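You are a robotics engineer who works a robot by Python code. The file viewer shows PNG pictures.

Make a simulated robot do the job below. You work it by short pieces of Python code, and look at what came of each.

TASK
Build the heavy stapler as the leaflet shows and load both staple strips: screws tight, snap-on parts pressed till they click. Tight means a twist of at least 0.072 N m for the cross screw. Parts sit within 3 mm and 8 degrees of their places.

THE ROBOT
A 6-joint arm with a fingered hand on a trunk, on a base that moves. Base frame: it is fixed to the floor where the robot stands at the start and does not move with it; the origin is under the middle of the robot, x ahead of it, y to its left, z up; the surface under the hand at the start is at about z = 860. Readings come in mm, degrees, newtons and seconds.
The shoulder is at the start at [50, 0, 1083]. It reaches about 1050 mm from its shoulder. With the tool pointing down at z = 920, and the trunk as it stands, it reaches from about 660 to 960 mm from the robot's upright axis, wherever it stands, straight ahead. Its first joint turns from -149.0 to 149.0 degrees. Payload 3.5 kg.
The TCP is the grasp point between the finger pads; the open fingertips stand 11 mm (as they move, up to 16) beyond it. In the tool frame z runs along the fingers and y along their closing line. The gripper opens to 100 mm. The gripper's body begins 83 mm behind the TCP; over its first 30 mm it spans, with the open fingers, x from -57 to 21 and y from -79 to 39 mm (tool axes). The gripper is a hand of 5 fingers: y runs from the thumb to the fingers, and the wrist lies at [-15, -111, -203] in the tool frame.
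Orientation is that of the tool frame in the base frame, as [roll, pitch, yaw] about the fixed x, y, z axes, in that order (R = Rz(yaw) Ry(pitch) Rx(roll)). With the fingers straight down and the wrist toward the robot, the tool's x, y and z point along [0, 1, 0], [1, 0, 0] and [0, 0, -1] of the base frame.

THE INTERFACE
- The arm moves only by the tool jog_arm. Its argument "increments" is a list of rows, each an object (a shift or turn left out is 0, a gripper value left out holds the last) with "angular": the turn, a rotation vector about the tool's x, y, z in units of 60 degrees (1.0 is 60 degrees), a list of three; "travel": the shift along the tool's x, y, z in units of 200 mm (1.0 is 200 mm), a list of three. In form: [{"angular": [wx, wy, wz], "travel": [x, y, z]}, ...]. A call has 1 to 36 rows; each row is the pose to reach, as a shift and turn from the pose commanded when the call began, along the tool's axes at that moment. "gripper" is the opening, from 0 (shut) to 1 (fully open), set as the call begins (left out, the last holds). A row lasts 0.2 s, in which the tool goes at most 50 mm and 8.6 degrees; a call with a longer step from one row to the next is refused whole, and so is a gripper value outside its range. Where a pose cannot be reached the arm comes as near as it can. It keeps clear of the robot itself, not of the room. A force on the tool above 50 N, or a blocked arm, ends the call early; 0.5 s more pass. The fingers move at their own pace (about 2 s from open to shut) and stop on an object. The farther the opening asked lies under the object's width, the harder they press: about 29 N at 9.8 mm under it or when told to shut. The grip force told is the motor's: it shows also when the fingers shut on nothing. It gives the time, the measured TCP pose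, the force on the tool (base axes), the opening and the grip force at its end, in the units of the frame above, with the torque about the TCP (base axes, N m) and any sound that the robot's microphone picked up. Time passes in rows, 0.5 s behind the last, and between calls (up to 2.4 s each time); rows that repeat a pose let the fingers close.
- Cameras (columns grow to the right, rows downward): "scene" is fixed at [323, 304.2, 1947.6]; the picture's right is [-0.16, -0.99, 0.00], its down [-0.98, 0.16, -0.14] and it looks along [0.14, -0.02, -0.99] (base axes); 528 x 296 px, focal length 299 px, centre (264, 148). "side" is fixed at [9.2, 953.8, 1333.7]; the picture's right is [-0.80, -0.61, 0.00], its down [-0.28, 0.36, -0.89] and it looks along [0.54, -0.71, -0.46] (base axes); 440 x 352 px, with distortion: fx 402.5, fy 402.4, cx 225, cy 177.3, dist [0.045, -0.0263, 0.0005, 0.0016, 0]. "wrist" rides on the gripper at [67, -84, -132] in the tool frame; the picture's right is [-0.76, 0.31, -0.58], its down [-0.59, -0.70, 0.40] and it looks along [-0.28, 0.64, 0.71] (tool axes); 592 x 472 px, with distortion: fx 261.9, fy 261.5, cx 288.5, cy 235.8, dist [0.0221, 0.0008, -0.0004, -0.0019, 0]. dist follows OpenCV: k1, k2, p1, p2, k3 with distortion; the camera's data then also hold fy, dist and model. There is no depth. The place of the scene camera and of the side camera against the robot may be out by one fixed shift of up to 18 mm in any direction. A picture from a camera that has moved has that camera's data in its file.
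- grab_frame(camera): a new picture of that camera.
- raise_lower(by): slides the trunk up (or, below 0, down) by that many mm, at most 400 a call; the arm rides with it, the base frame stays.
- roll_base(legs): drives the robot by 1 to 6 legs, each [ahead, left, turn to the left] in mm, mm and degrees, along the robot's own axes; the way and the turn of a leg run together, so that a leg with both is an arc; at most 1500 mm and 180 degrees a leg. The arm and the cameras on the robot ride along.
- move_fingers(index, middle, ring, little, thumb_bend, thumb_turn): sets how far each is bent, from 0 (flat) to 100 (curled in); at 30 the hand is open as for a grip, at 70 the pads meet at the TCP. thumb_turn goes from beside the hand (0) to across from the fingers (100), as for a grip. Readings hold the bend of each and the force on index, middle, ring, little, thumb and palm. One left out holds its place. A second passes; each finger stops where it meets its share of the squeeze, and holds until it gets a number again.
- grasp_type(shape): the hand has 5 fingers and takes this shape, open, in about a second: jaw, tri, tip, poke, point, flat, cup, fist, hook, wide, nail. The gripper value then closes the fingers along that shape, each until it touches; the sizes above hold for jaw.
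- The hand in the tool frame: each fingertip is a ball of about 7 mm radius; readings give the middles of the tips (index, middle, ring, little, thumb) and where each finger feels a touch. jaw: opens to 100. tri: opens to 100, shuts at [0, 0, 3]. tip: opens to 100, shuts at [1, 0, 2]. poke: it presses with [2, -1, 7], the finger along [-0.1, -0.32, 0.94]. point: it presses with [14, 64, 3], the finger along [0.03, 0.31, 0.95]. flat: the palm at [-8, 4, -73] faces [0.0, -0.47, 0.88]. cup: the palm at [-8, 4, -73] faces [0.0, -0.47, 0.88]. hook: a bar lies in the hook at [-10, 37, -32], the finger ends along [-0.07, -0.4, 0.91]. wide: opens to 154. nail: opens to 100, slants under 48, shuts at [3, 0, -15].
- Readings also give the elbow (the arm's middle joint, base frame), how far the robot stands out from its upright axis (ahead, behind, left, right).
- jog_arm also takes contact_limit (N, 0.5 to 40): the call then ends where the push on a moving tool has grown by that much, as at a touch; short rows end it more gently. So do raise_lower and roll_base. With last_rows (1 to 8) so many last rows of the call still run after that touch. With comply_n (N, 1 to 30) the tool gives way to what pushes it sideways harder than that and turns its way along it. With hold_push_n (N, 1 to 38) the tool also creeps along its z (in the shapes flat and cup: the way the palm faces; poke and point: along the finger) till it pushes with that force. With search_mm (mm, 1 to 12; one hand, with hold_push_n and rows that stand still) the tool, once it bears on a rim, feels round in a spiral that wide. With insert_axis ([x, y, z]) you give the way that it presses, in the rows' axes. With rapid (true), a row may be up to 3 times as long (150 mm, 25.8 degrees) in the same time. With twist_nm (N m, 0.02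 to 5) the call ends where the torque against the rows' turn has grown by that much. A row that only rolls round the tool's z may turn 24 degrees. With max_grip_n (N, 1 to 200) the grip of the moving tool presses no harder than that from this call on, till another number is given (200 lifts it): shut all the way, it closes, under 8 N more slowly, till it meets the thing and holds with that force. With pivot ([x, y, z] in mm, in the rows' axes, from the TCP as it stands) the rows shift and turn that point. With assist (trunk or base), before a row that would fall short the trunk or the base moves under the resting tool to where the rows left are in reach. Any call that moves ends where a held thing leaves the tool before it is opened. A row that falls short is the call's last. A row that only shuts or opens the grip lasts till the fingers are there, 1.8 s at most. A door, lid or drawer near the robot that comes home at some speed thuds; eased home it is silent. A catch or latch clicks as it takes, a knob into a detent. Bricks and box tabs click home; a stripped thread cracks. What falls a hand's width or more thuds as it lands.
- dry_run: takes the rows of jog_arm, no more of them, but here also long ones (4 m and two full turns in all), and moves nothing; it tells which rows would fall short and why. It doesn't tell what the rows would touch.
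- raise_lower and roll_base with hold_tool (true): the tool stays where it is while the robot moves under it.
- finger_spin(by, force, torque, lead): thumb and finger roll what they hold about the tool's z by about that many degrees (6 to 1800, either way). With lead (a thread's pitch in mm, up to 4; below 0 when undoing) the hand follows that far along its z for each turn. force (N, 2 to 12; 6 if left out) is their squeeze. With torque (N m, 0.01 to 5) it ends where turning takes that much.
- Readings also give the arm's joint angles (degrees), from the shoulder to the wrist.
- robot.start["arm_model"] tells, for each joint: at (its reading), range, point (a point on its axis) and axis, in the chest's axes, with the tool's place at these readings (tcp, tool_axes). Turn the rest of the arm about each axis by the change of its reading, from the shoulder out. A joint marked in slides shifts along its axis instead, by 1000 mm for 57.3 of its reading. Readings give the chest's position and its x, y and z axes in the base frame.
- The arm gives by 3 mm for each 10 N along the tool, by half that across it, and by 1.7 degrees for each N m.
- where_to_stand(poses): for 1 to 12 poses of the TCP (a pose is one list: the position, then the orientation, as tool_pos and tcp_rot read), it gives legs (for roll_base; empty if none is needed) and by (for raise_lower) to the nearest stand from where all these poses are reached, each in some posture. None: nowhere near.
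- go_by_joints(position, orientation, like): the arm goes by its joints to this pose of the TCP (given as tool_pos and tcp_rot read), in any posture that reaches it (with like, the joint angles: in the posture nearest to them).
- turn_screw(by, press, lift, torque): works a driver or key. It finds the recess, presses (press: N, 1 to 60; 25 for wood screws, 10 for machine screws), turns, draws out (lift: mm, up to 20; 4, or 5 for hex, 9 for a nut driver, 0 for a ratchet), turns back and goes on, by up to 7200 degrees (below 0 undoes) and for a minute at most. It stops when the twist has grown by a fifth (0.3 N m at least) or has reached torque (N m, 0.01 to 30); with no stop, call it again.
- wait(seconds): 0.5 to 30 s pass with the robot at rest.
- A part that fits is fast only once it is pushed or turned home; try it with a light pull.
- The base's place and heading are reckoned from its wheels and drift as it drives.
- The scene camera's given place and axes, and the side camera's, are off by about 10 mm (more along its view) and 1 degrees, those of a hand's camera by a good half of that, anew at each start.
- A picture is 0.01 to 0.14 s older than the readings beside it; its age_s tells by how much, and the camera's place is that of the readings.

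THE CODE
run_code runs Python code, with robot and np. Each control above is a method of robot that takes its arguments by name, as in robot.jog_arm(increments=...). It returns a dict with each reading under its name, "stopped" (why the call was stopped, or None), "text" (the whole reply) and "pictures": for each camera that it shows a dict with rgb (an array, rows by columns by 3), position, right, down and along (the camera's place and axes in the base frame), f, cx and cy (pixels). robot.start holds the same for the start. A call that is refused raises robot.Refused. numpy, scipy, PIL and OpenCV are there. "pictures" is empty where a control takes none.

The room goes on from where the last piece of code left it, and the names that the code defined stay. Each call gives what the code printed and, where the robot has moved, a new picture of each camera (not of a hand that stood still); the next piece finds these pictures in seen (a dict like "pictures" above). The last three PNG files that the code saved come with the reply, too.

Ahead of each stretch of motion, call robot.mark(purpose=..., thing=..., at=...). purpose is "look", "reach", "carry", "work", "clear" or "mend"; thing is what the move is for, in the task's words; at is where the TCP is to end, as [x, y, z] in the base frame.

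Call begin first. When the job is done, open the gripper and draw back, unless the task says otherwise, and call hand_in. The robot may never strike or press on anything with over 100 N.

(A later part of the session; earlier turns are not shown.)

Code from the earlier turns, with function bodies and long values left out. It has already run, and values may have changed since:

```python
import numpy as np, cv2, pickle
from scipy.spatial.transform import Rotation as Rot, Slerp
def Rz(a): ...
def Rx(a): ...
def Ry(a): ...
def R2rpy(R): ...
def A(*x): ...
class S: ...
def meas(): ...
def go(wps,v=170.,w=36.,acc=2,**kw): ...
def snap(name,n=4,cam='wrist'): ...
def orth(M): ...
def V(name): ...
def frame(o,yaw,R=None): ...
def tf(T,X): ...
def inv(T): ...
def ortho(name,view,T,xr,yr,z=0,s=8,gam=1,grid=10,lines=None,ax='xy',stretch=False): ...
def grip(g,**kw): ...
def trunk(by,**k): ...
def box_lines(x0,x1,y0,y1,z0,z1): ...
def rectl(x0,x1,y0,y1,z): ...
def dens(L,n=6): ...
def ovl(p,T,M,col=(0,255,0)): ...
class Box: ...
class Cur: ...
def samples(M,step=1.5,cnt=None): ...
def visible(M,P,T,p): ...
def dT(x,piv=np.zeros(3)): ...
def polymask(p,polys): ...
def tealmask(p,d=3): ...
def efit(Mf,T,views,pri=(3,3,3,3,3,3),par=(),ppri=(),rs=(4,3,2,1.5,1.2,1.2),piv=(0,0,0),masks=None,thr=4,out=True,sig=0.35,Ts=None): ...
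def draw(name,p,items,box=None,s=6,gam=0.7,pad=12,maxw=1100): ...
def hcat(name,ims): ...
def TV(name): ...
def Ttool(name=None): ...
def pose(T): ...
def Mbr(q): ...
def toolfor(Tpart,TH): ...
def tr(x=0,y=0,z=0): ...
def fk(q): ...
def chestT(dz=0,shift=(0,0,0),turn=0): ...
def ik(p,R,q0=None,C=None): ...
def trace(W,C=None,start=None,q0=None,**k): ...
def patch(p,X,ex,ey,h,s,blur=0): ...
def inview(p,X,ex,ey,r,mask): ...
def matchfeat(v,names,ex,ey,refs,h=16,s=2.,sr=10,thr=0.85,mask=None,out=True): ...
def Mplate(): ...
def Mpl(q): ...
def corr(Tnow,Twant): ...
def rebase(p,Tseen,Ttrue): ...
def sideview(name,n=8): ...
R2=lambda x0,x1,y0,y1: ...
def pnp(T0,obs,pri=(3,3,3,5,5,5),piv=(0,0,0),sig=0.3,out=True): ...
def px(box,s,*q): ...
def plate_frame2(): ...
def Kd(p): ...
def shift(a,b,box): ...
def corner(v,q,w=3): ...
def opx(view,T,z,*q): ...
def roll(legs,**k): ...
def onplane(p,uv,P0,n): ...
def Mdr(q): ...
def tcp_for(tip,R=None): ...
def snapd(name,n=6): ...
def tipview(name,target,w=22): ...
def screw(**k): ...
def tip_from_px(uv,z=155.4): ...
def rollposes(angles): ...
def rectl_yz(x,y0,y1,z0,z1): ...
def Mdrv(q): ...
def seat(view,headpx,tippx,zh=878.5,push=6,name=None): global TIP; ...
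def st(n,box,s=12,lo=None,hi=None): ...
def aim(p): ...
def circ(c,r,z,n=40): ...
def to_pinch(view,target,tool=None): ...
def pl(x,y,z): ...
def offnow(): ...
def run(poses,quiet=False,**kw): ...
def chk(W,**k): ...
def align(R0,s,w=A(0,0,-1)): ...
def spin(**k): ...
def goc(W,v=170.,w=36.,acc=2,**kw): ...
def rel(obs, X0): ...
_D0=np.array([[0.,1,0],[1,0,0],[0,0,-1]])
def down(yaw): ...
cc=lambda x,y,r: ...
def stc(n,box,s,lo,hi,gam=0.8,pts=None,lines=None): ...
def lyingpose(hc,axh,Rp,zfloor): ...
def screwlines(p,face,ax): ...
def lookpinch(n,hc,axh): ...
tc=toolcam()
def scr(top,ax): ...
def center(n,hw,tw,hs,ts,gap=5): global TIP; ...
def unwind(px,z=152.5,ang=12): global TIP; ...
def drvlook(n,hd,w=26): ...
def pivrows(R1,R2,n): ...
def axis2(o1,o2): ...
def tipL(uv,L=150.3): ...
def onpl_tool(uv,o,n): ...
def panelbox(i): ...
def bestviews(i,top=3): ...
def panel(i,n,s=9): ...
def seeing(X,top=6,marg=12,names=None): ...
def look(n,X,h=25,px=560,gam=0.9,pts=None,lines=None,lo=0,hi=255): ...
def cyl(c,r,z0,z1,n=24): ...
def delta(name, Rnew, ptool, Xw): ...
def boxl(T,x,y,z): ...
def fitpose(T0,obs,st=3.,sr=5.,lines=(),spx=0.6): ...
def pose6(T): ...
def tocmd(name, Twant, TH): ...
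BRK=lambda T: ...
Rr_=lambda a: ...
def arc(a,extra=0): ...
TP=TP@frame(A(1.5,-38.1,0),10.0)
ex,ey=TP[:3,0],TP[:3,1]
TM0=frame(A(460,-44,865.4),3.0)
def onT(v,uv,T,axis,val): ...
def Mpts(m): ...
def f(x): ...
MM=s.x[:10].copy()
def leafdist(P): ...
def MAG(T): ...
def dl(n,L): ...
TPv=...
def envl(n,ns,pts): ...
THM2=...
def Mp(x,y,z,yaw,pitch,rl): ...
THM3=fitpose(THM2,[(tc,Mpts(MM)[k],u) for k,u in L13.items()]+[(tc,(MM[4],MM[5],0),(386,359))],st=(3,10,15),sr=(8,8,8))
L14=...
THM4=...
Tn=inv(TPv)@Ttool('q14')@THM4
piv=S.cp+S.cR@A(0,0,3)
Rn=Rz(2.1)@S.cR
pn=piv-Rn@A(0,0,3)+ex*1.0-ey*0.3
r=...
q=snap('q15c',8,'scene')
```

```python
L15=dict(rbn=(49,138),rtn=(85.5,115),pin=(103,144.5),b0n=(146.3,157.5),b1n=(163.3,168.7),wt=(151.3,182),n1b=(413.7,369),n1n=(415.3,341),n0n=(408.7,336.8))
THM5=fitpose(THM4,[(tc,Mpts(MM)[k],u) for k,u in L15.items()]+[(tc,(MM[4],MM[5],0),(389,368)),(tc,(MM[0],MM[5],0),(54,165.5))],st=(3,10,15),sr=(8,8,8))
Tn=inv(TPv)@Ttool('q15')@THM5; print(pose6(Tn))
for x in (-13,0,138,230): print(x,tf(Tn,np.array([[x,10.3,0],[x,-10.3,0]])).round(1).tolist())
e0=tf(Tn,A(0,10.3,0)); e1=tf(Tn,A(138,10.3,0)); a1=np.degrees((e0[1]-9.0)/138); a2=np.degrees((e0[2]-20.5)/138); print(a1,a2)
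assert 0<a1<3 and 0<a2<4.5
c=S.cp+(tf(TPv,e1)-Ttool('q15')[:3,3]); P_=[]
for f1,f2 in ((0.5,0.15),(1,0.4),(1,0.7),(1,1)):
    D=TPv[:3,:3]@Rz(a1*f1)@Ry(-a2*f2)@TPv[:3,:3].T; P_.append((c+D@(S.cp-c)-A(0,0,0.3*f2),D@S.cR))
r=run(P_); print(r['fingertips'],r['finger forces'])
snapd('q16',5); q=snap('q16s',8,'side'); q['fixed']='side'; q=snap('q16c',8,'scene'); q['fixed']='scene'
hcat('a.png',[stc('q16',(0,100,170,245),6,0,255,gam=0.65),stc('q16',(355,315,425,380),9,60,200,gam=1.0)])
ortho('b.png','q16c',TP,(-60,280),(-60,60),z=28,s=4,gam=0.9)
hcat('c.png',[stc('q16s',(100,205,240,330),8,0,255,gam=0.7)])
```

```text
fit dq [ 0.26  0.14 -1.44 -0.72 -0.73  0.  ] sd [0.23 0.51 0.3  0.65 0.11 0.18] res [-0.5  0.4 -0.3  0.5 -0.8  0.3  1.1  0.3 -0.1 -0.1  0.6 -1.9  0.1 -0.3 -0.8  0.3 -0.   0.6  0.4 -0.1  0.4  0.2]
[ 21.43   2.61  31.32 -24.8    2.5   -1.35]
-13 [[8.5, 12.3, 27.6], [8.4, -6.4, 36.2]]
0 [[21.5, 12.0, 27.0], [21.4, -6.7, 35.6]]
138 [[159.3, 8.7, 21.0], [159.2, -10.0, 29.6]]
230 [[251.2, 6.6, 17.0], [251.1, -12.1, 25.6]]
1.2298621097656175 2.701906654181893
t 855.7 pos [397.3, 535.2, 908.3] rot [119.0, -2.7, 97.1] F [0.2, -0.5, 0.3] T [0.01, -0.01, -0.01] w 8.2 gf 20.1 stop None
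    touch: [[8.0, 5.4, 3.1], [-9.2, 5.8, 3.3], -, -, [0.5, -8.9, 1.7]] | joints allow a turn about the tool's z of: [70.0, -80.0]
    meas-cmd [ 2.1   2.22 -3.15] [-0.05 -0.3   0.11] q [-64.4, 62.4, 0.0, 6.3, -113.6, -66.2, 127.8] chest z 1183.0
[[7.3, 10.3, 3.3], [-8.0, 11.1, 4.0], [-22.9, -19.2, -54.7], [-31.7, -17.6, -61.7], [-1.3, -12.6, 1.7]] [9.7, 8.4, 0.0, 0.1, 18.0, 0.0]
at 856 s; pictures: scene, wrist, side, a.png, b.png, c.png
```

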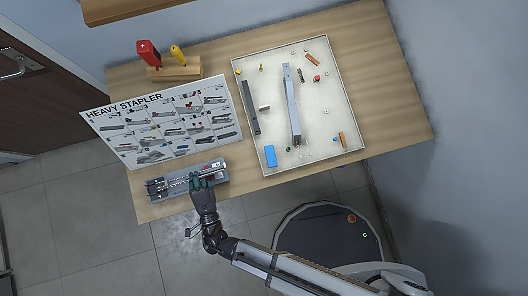

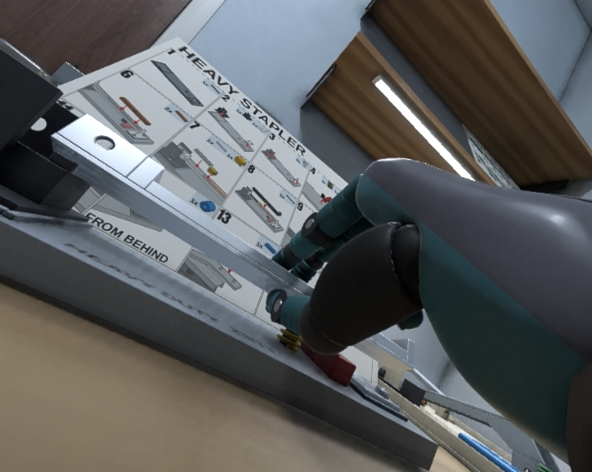

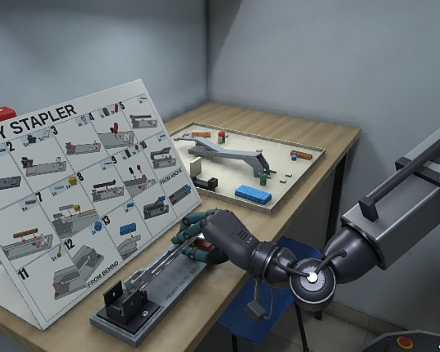

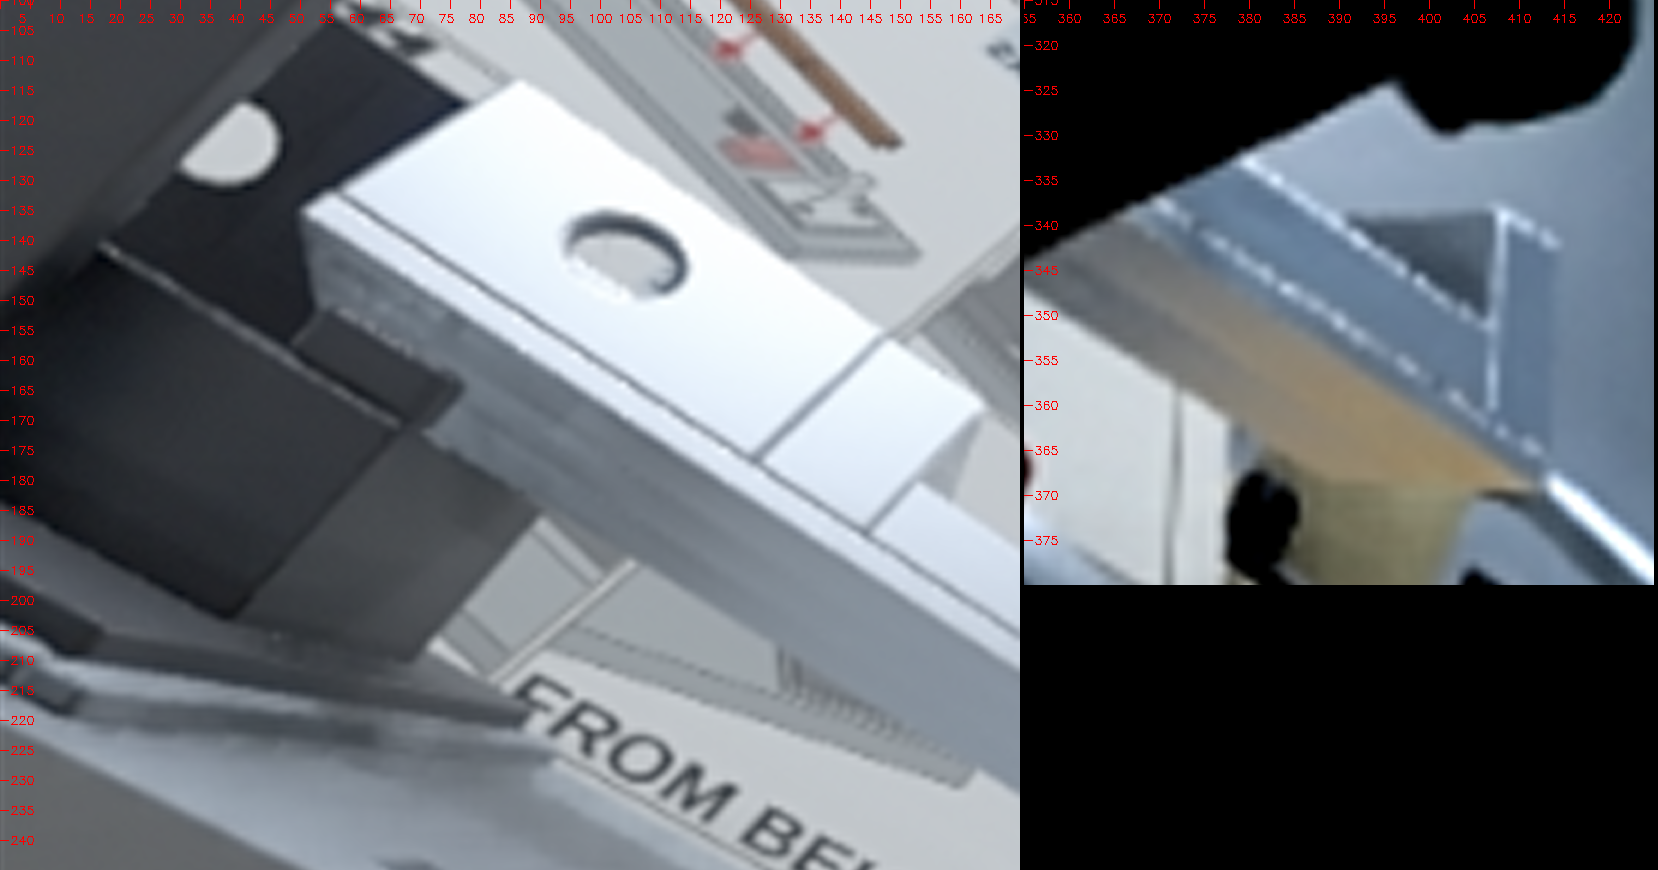

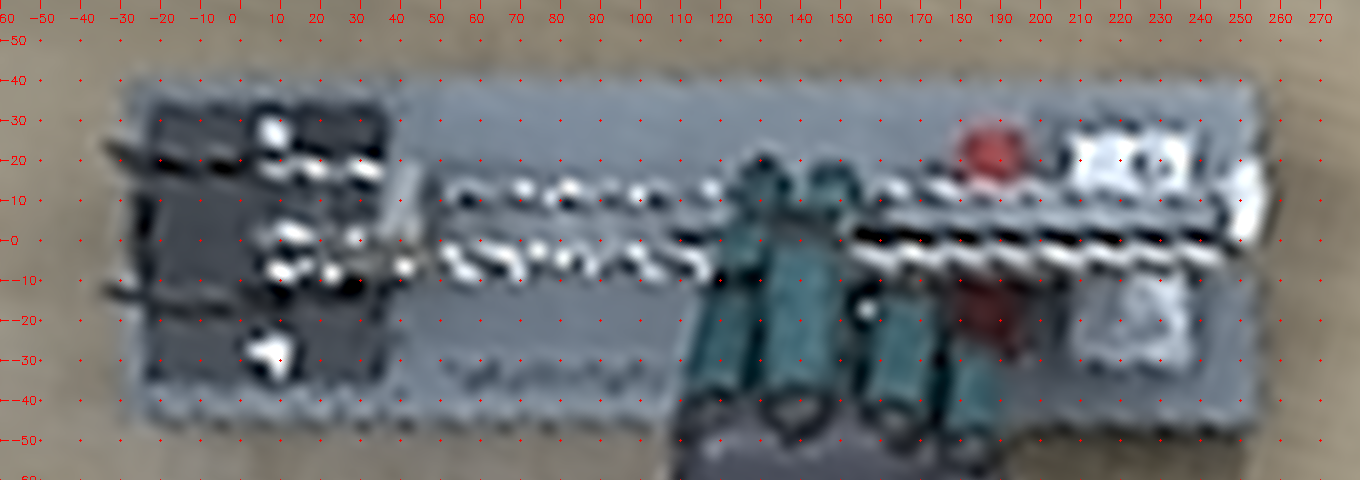

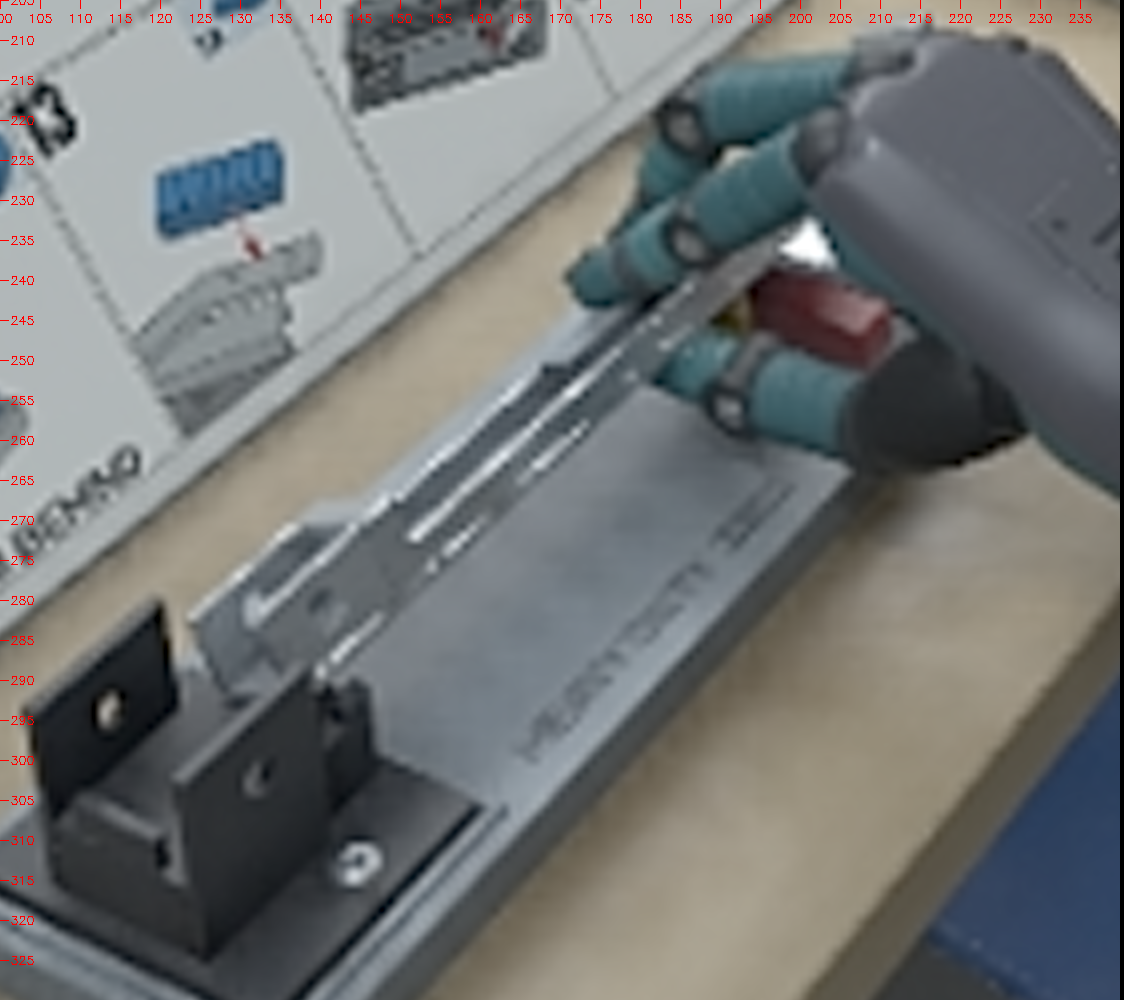

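```python
r=run([(S.cp,S.cR)]*3,gripper=0.24); print(r['fingertips'],r['finger forces'])
snapd('q17',5); q=snap('q17s',8,'side'); q['fixed']='side'; q=snap('q17c',8,'scene'); q['fixed']='scene'
ortho('b.png','q17c',TP,(-60,280),(-60,60),z=28,s=4,gam=0.9)
hcat('c.png',[stc('q17s',(100,205,240,330),8,0,255,gam=0.7)])
```

```text
t 857.9 pos [397.1, 534.9, 908.0] rot [118.9, -2.8, 97.1] F [0.4, 0.0, 0.2] T [0.01, -0.01, -0.03] w 22.4 gf 0.0 stop None
    mean force: [0.13, 0.14, 0.08] | joints allow a turn about the tool's z of: [70.0, -80.0]
    meas-cmd [ 1.9   1.92 -3.45] [ 0.06 -0.39  0.1 ] q [-64.4, 62.3, 0.0, 6.3, -113.6, -66.2, 127.9] chest z 1183.0
[[9.4, 18.8, 4.2], [-8.8, 18.9, 3.6], [-23.0, -17.2, -40.8], [-33.9, -16.4, -48.8], [0.0, -20.0, 3.2]] [0.0, 0.0, 0.0, 0.0, 0.0, 0.0]
at 858 s; pictures: scene, wrist, side, b.png, c.png
```

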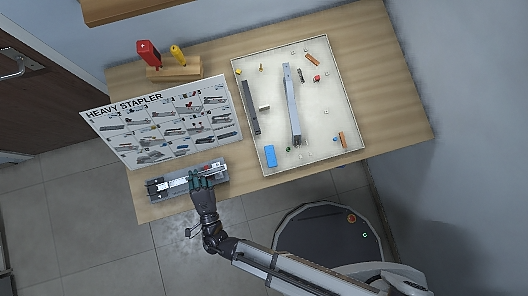

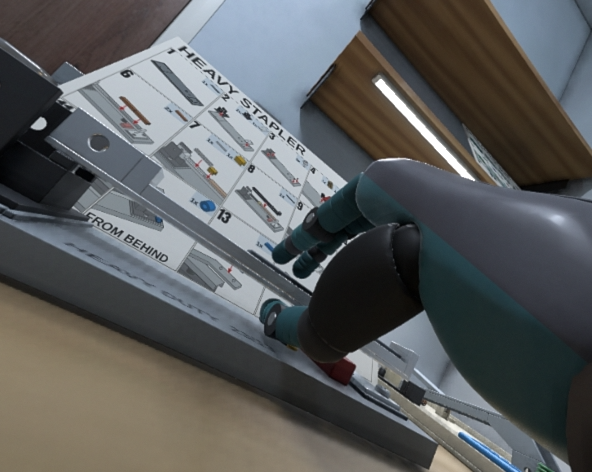

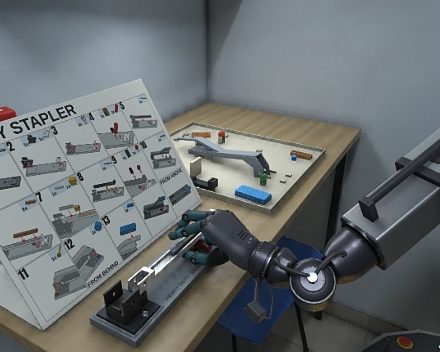

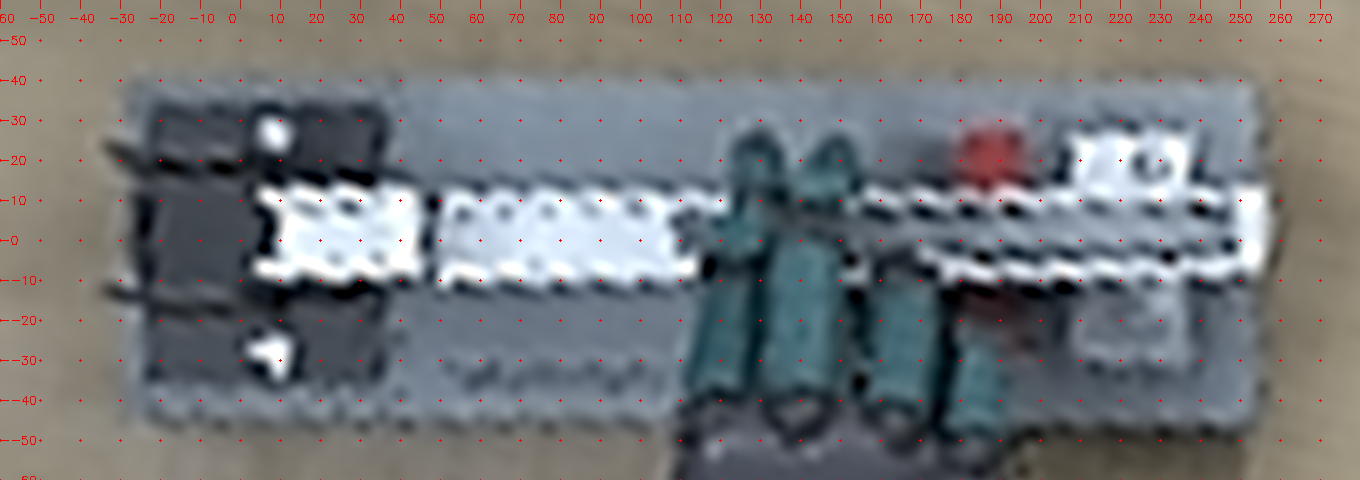

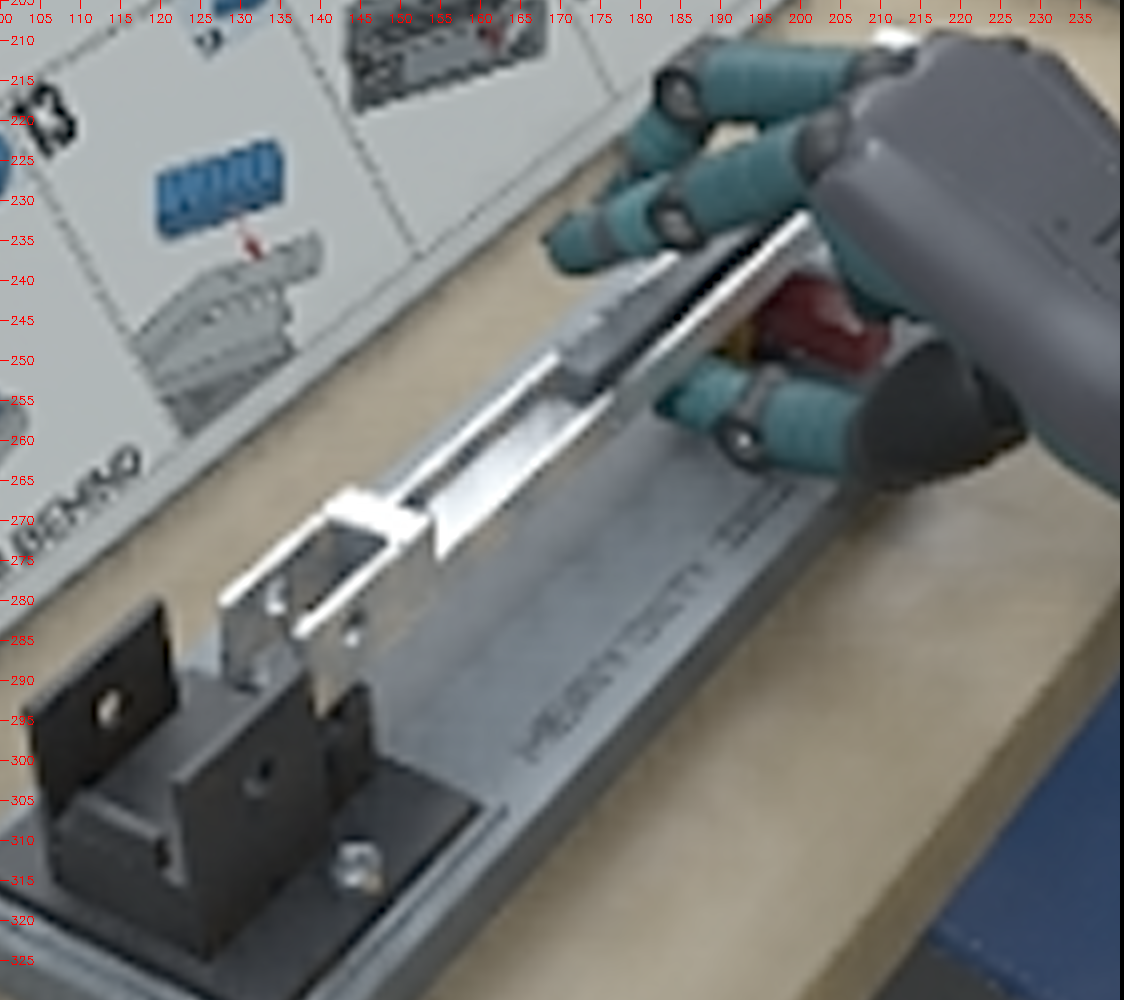

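```python
MC=A(0,-0.5,3.5); print(tf(inv(TPv)@Ttool('q17'),MC))
def handat(name,T,x,y,z,th,pt=MC,yaw=0,ry=0):
    R_=T[:3,:3]@Rz(yaw+90)@Ry(0)@_D0@Rx(-th)@Ry(ry); v=S.views[name]; dR=Ttool(name)[:3,:3]@v['cR'].T
    return tf(T,A(x,y,z))-R_@pt-(Ttool(name)[:3,3]-v['cp']),orth(dR.T@R_)
print(R2rpy(handat('q17',TPv,0,0,0,61)[1]),R2rpy(S.cR))
W=[handat('q17',TPv,137.5,-5,28.5,59,ry=-1)+(30,),handat('q17',TPv,137,-4,30,42)]
r=goc(W,w=30,acc=1)
W=[handat('q17',TPv,137,-1,29,20),handat('q17',TPv,137,0,25.5,0)]
r=goc(W,w=32,acc=1,gripper=0.33); print(r['fingertips'],r['finger forces'])
snapd('q18',6); q=snap('q18s',8,'side'); q['fixed']='side'
hcat('a.png',[stc('q18',(0,60,440,470),3,0,255,gam=0.75,lines=dl('q18',MAG(TPv@frame(A(21,0,21),0))+BRK(TPv)))])
```

```text
[139.23   4.6   29.71]
[119.75  -0.3   97.69] [119.29  -2.78  96.98]
t 859.4 pos [388.3, 536.3, 910.5] rot [138.6, -0.3, 98.1] F [-0.5, 0.2, -0.1] T [-0.01, -0.01, -0.02] w 22.4 gf 0.0 stop None
    joints allow a turn about the tool's z of: [100.0, -50.0]
    meas-cmd [ 1.06  2.09 -2.13] [ 0.02 -0.15  0.41] q [-63.7, 69.6, 0.0, 4.5, -90.2, -54.0, 107.3] chest z 1183.0
t 861.5 pos [395.1, 537.1, 905.2] rot [-179.3, -0.2, 97.8] F [1.3, 1.3, 0.4] T [0.01, 0.0, 0.0] w 30.6 gf 0.2 stop None
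    joints allow a turn about the tool's z of: [100.0, -180.0]
    meas-cmd [ 1.48  2.01 -3.45] [-0.09 -0.06  0.11] q [-54.5, 83.0, 0.0, 6.9, -29.7, -59.7, 56.9] chest z 1183.0
[[9.0, 24.5, 3.1], [-9.5, 23.8, 3.2], [-23.0, -17.2, -40.8], [-33.9, -16.4, -48.8], [0.0, -24.9, 2.6]] [0.0, 0.0, 0.1, 0.1, 0.0, 0.0]
at 861 s; pictures: scene, wrist, side, a.png
```

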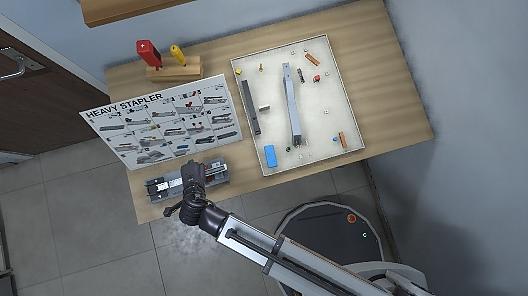

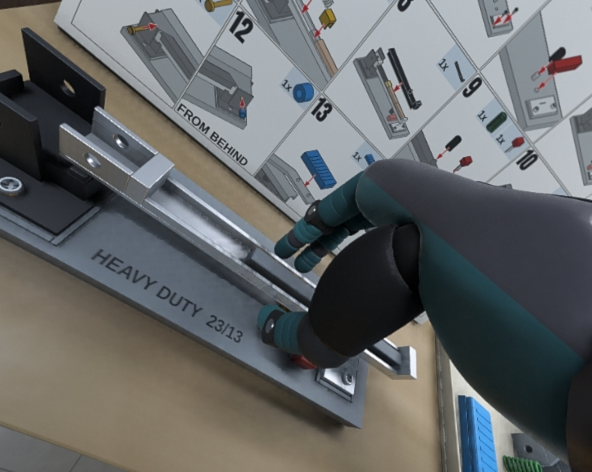

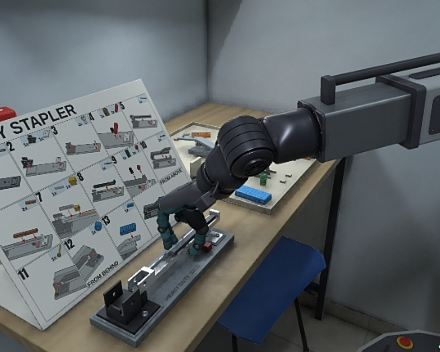

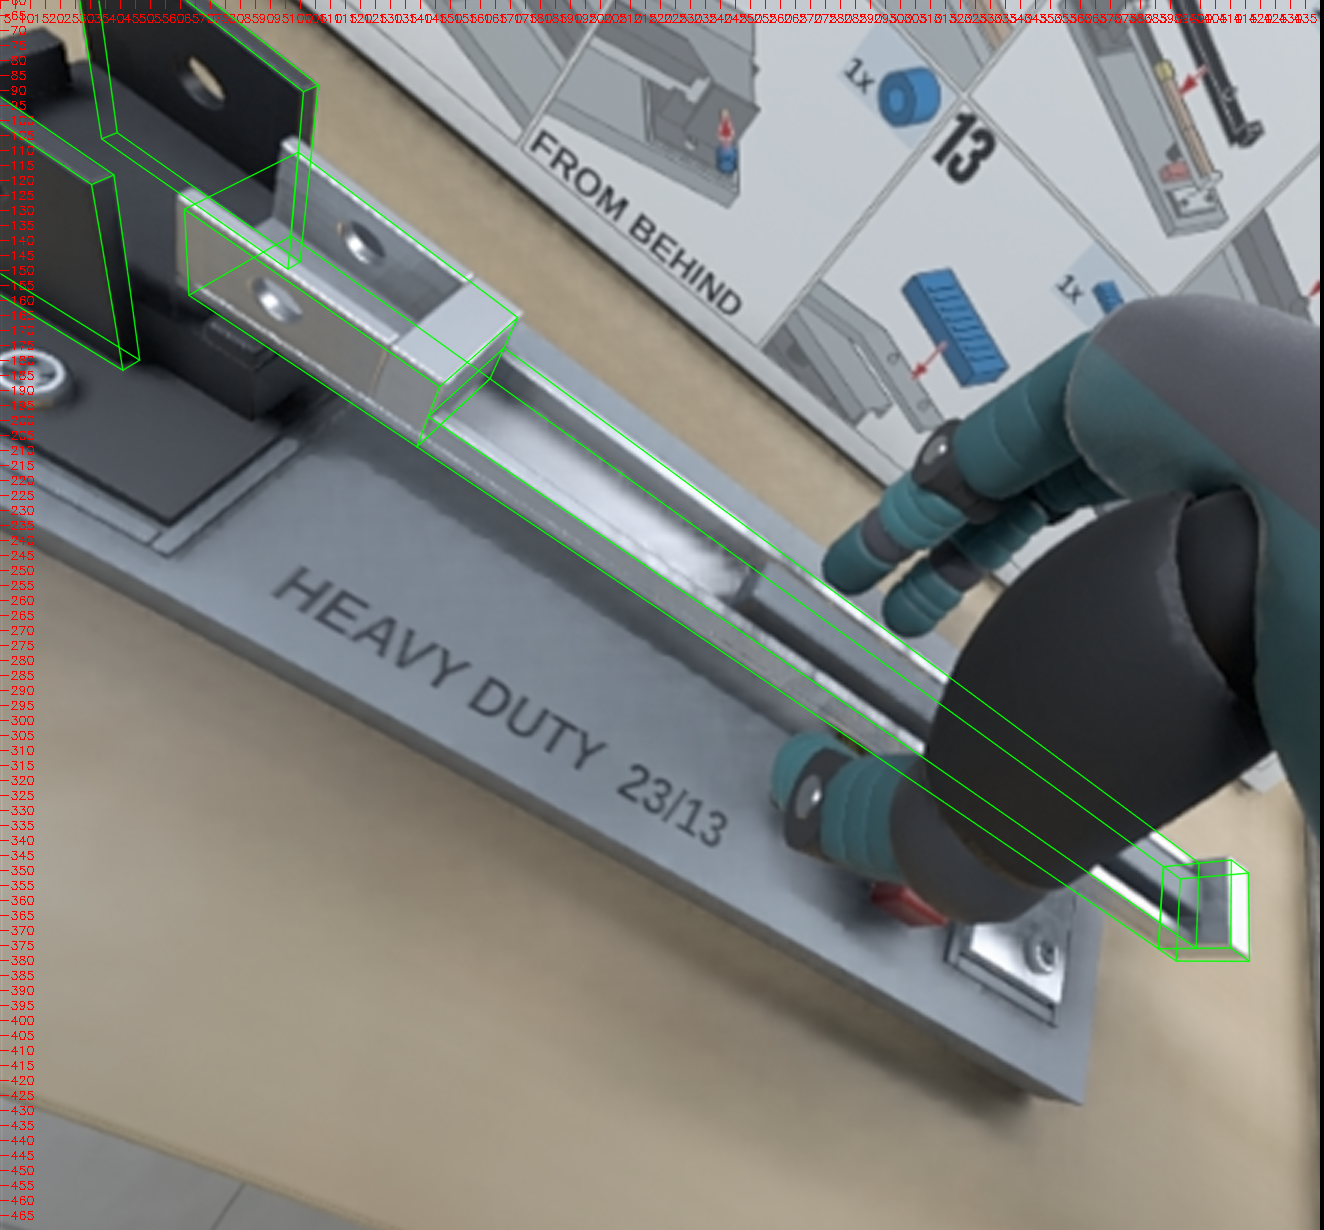

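```python
robot.mark(purpose='carry',thing='magazine',at=(meas()[0]-ex*33).tolist())
r=run([(S.cp,S.cR)]*5,gripper=0,max_grip_n=9); print(r['fingertips'],r['finger forces'])
exv=TPv[:3,0]; p0=S.cp+A(0,0,0.6)
r=run([(p0-exv*k,S.cR) for k in (2,6,11,16,21,25,28,30,31.5,33,34.5,36,37)],contact_limit=3); print(r['fingertips'],r['finger forces'])
snapd('q19',6); q=snap('q19s',8,'side'); q['fixed']='side'
hcat('a.png',[stc('q19',(20,70,200,240),6,0,255,gam=0.6),stc('q19s',(100,265,160,330),13,0,255,gam=0.6)])
```

```text
t 863.4 pos [395.3, 537.1, 904.9] rot [-179.4, -0.2, 97.8] F [-0.6, -0.6, 0.1] T [-0.01, 0.0, -0.02] w 19.6 gf 9.0 stop None
    mean force: [0.19, -0.05, 0.19] | touch: [[9.1, 10.3, 3.1], [-7.3, 9.3, 3.1], -, -, [0.1, -10.8, 1.5]] | joints allow a turn about the tool's z of: [100.0, -180.0]
    meas-cmd [ 1.68  2.01 -3.75] [-0.08 -0.16  0.11] q [-54.5, 83.0, 0.0, 6.9, -29.8, -59.7, 57.0] chest z 1183.0
[[8.1, 15.8, 3.2], [-8.1, 14.7, 3.6], [-23.6, -19.2, -49.8], [-31.4, -17.6, -58.8], [0.1, -16.3, 1.7]] [4.0, 4.1, 0.1, 0.1, 7.9, 0.0]
t 866.7 pos [390.0, 571.6, 905.6] rot [-179.4, -0.2, 97.8] F [0.0, -1.7, 0.9] T [0.0, -0.01, 0.01] w 19.4 gf 8.9 stop stopped in row 13: the force on the tool changed by as much as was asked; the commanded pose now lies on the row's line, as far along as the tool got
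    touch: [[8.0, 10.1, 3.2], [-7.5, 9.9, 2.1], -, -, [0.1, -10.0, 1.9]] | joints allow a turn about the tool's z of: [90.0, -180.0] | stopped in row 13: the force on the tool changed by as much as was asked; the commanded pose now lies on the row's line, as far along as the tool got
    meas-cmd [ 2.7  2.5 -3. ] [-0.08 -0.16  0.11] q [-56.7, 83.3, 0.0, 8.4, -30.5, -61.1, 58.9] chest z 1183.0
[[8.1, 15.8, 3.2], [-8.1, 14.7, 3.6], [-23.9, -19.0, -55.1], [-32.4, -17.2, -62.7], [-0.3, -17.7, 1.2]] [3.8, 3.9, 0.1, 0.0, 7.6, 0.1]
at 867 s; pictures: scene, wrist, side, a.png
```

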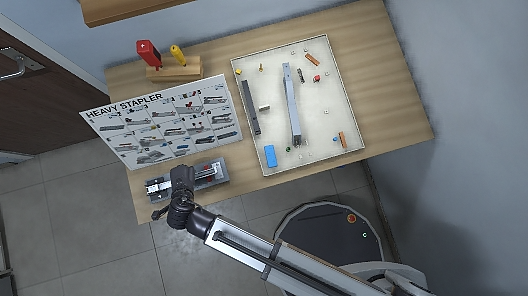

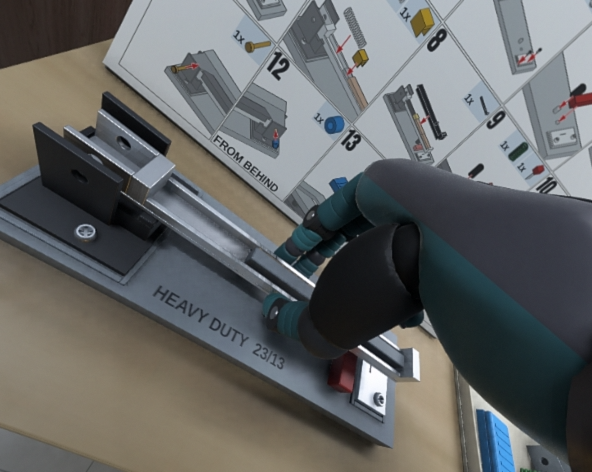

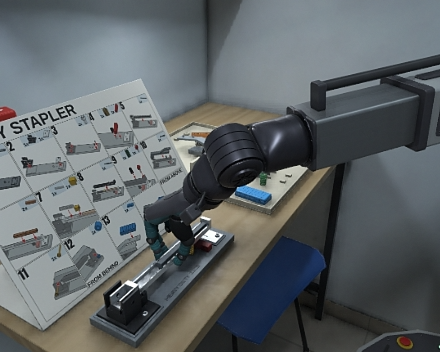

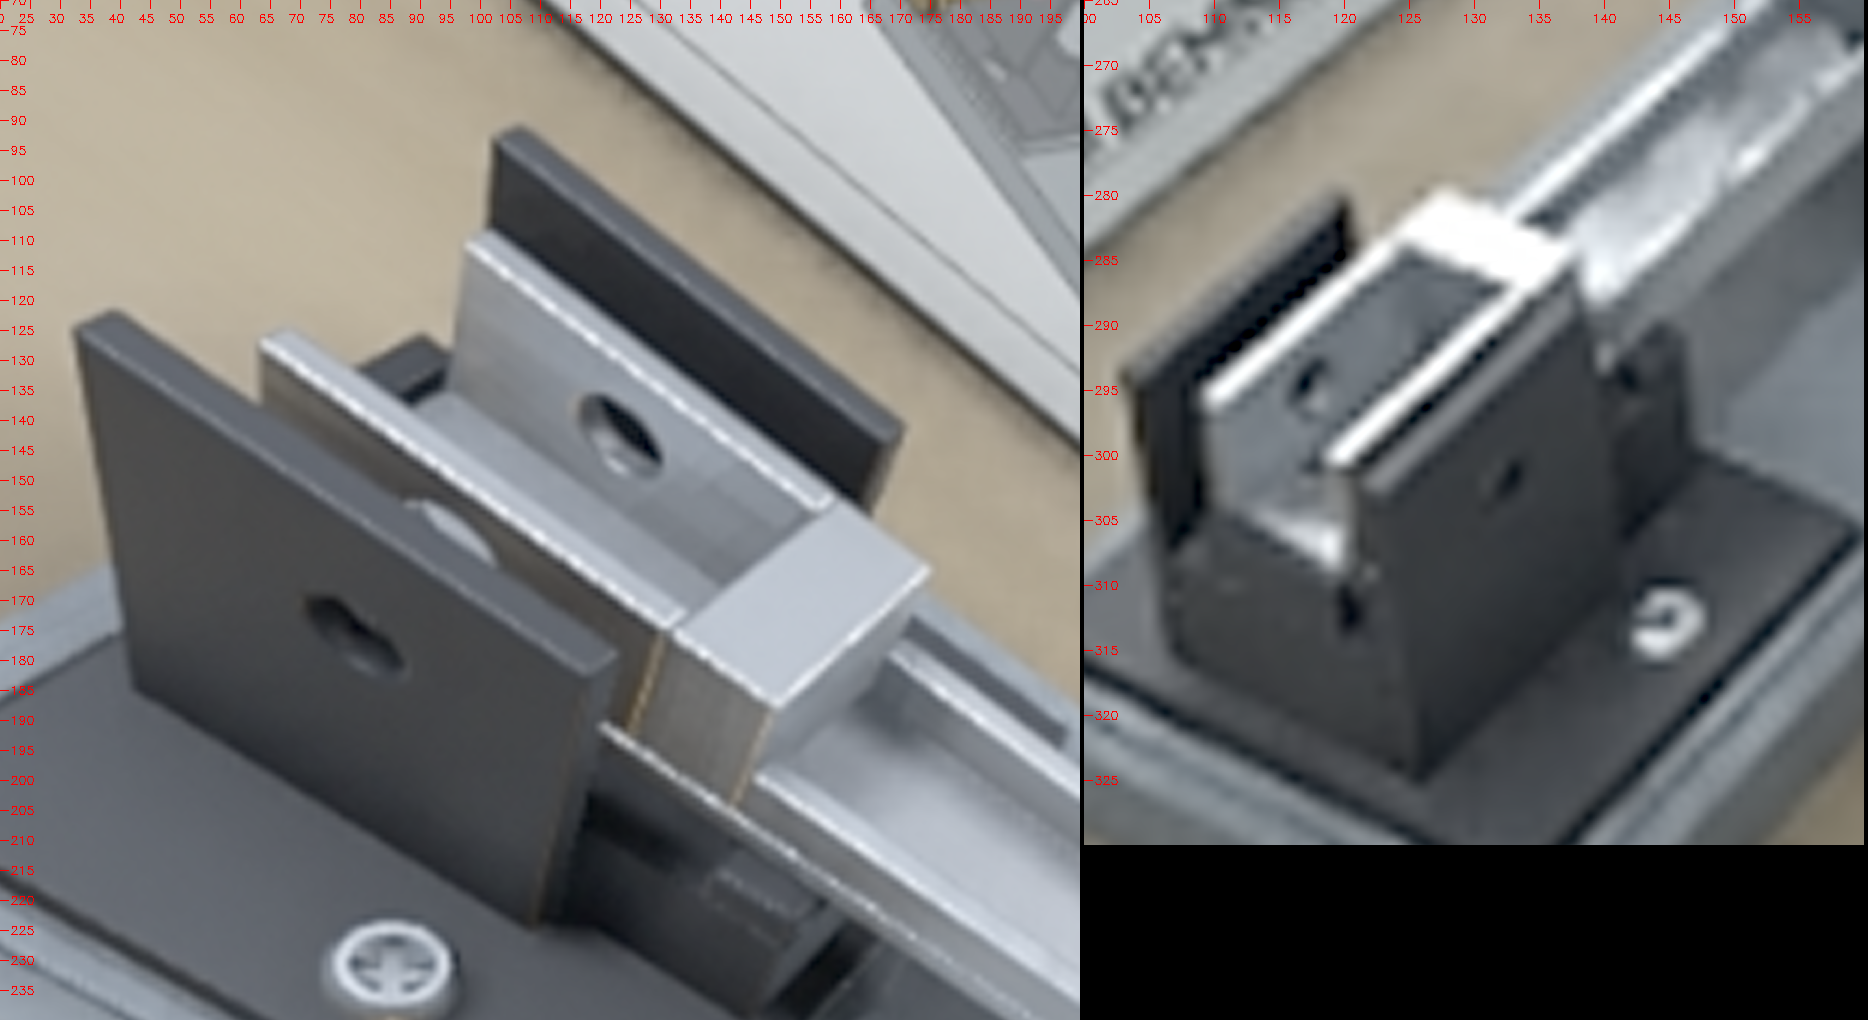

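```python
v=V('q19')
hcat('a.png',[stc('q19',(345,335,430,455),8,0,255,gam=0.9)])
TP19=fitpose(TPv,[(v,(0,-28,6.6),(85.3,230.3)),(v,(-29.75,-18.7,46.8),(32,124.7)),(v,(3.7,-18.7,46.8),(118,183)),(v,(-29.75,18.7,46.8),(106.5,90.5)),(v,(3.7,18.7,46.8),(171,141)),(v,(221.9,-20.9,7.3),(380.3,399))],st=(2,2,1),sr=(0.3,0.3,0.5))
L19=dict(rtn=(63,127.5),rtf=(101.5,108),b0n=(131.7,175.3),b0f=(159.5,152.5),b1n=(149.3,188.3),b1f=(175.5,165),wt=(145.7,199.5),n1n=(419.7,381.3),n1f=(419.3,352))
TM_=fitpose(TP19@frame(A(-13,0,21),0),[(v,Mpts(MM)[k],u) for k,u in L19.items()],st=(2,1,4),sr=(2,3,2)); print(pose6(inv(TP19)@TM_))
```

```text
fit dq [-0.55 -0.51 -0.23 -0.08  0.03  0.04] sd [0.15 0.3  0.37 0.24 0.15 0.12] res [ 1.4  1.2 -0.5 -0.5 -0.5 -0.6  0.3  0.1 -0.2 -0.1 -0.5  0.1]
fit dq [0.79 0.04 3.27 0.31 0.32 0.07] sd [0.15 0.43 0.45 0.76 0.16 0.12] res [-0.2 -0.  -0.3  0.2  0.2  0.7  0.9  0.7 -0.  -0.1 -0.1 -0.3 -0.5 -1.3  0.   0.2 -0.  -0.2]
[-12.21   0.04  24.27   0.31   0.32   0.07]
at 867 s; pictures: a.png
```

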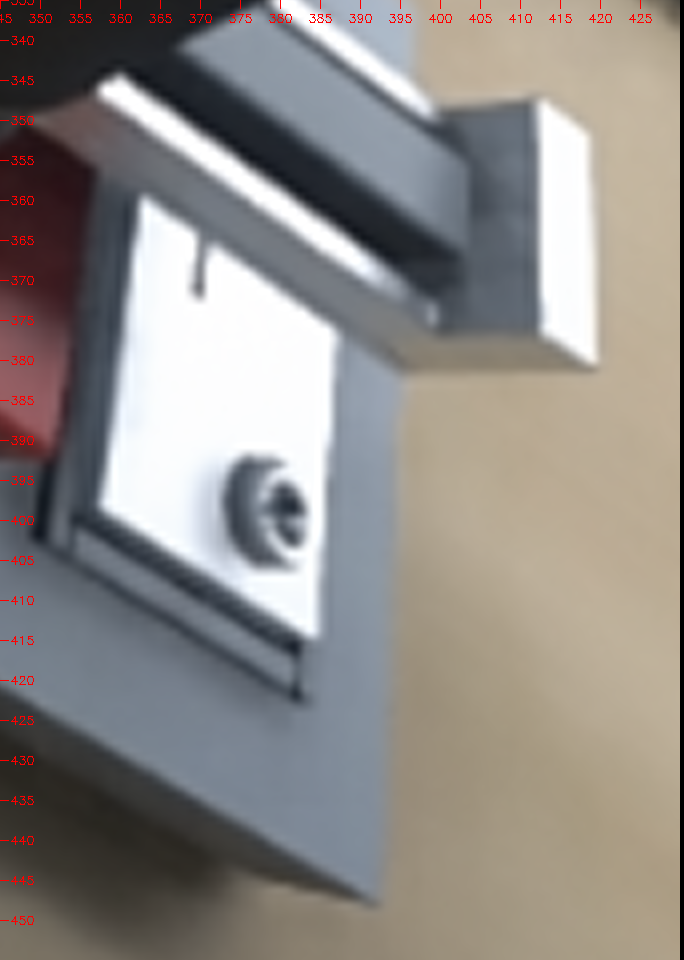

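```python
robot.mark(purpose='clear',thing='magazine',at=[392,560,950])
r=run([(S.cp-A(0,0,0.8),S.cR)]*2,gripper=0.32); print(r['finger forces'])
r=go([(S.cp+A(0,0,24),None,70),(S.cp+A(4,-22,52),down(10),120)],acc=1)
snapd('r0',6); q=snap('r0s',8,'side'); q['fixed']='side'
TS2=TM0@frame(A(-11.5,39.8,0),1.5); print(pose6(TS2))
robot.mark(purpose='reach',thing='staple strip',at=[438,-6,877])
Rs_=down(94.5); OFF=A(3,2.5,-4.5)
W=[(A(450,400,972),down(28)),(A(490,230,975),down(62)),(A(455,40,960),down(90)),(aim(tf(TS2,A(-9,0,52))),Rs_,100)]
trace(W,q0=np.array(S.last['joint angles']),w=42)
r=goc(W,v=190,w=42,gripper=0.2); print(r['fingertips'])
snapd('r1',8)
STP=lambda T,L=60,w=12.6,h=11:boxl(T,(-L/2,L/2),(-w/2,w/2),(0,h))
hcat('a.png',[look('r1',tf(TS2,A(0,0,6)),48,px=1100,lines=STP(TS2))])
ortho('b.png','r0',TPv,(-50,260),(-50,50),z=31.5,s=5,gam=0.8)
```

```text
t 868.3 pos [389.8, 571.7, 905.6] rot [-179.4, -0.2, 97.8] F [-0.2, -0.2, 0.9] T [0.01, -0.02, -0.02] w 32.4 gf 0.1 stop None
    joints allow a turn about the tool's z of: [90.0, -180.0]
    meas-cmd [ 2.5  2.6 -2.2] [-0.08 -0.16  0.11] q [-56.7, 83.3, 0.0, 8.4, -30.5, -61.0, 58.9] chest z 1183.0
[0.1, 0.0, 0.0, 0.0, 0.0, 0.0]
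t 869.7 pos [395.6, 549.7, 956.0] rot [180.0, -0.1, 100.0] F [-0.3, 0.9, 0.9] T [0.0, 0.03, -0.01] w 32.4 gf 0.1 stop None
    joints allow a turn about the tool's z of: [90.0, -170.0]
    meas-cmd [ 4.3  2.6 -3.8] [0.1  0.02 0.  ] q [-55.1, 87.8, 0.0, 7.1, -28.6, -62.9, 52.9] chest z 1183.0
[446.43  -4.86 865.4    0.     0.     4.5 ]
n 21 min [ -54.4   83.7    0.     1.3  -27.8  -96.5 -109.5] max [ 15.2  89.3   0.    6.5  37.1 -52.3  50.9] end [  15.2   83.7    0.     3.1   34.9  -96.5 -109.5] bad []
t 874.1 pos [436.4, -5.8, 918.9] rot [179.7, 0.0, -175.5] F [-0.8, 0.5, 0.7] T [0.01, 0.0, -0.02] w 21.2 gf 0.0 stop None
    joints allow a turn about the tool's z of: [20.0, -40.0]
    meas-cmd [ 3.14  2.46 -3.  ] [0.3  0.02 0.  ] q [14.7, 83.3, 0.0, 3.3, 35.1, -96.1, -109.3] chest z 1183.1
[[8.5, 18.5, 3.8], [-8.4, 17.1, 4.1], [-23.7, -16.6, -41.1], [-33.5, -15.7, -49.0], [0.6, -18.5, 2.4]]
at 874 s; pictures: scene, wrist, side, a.png, b.png
```

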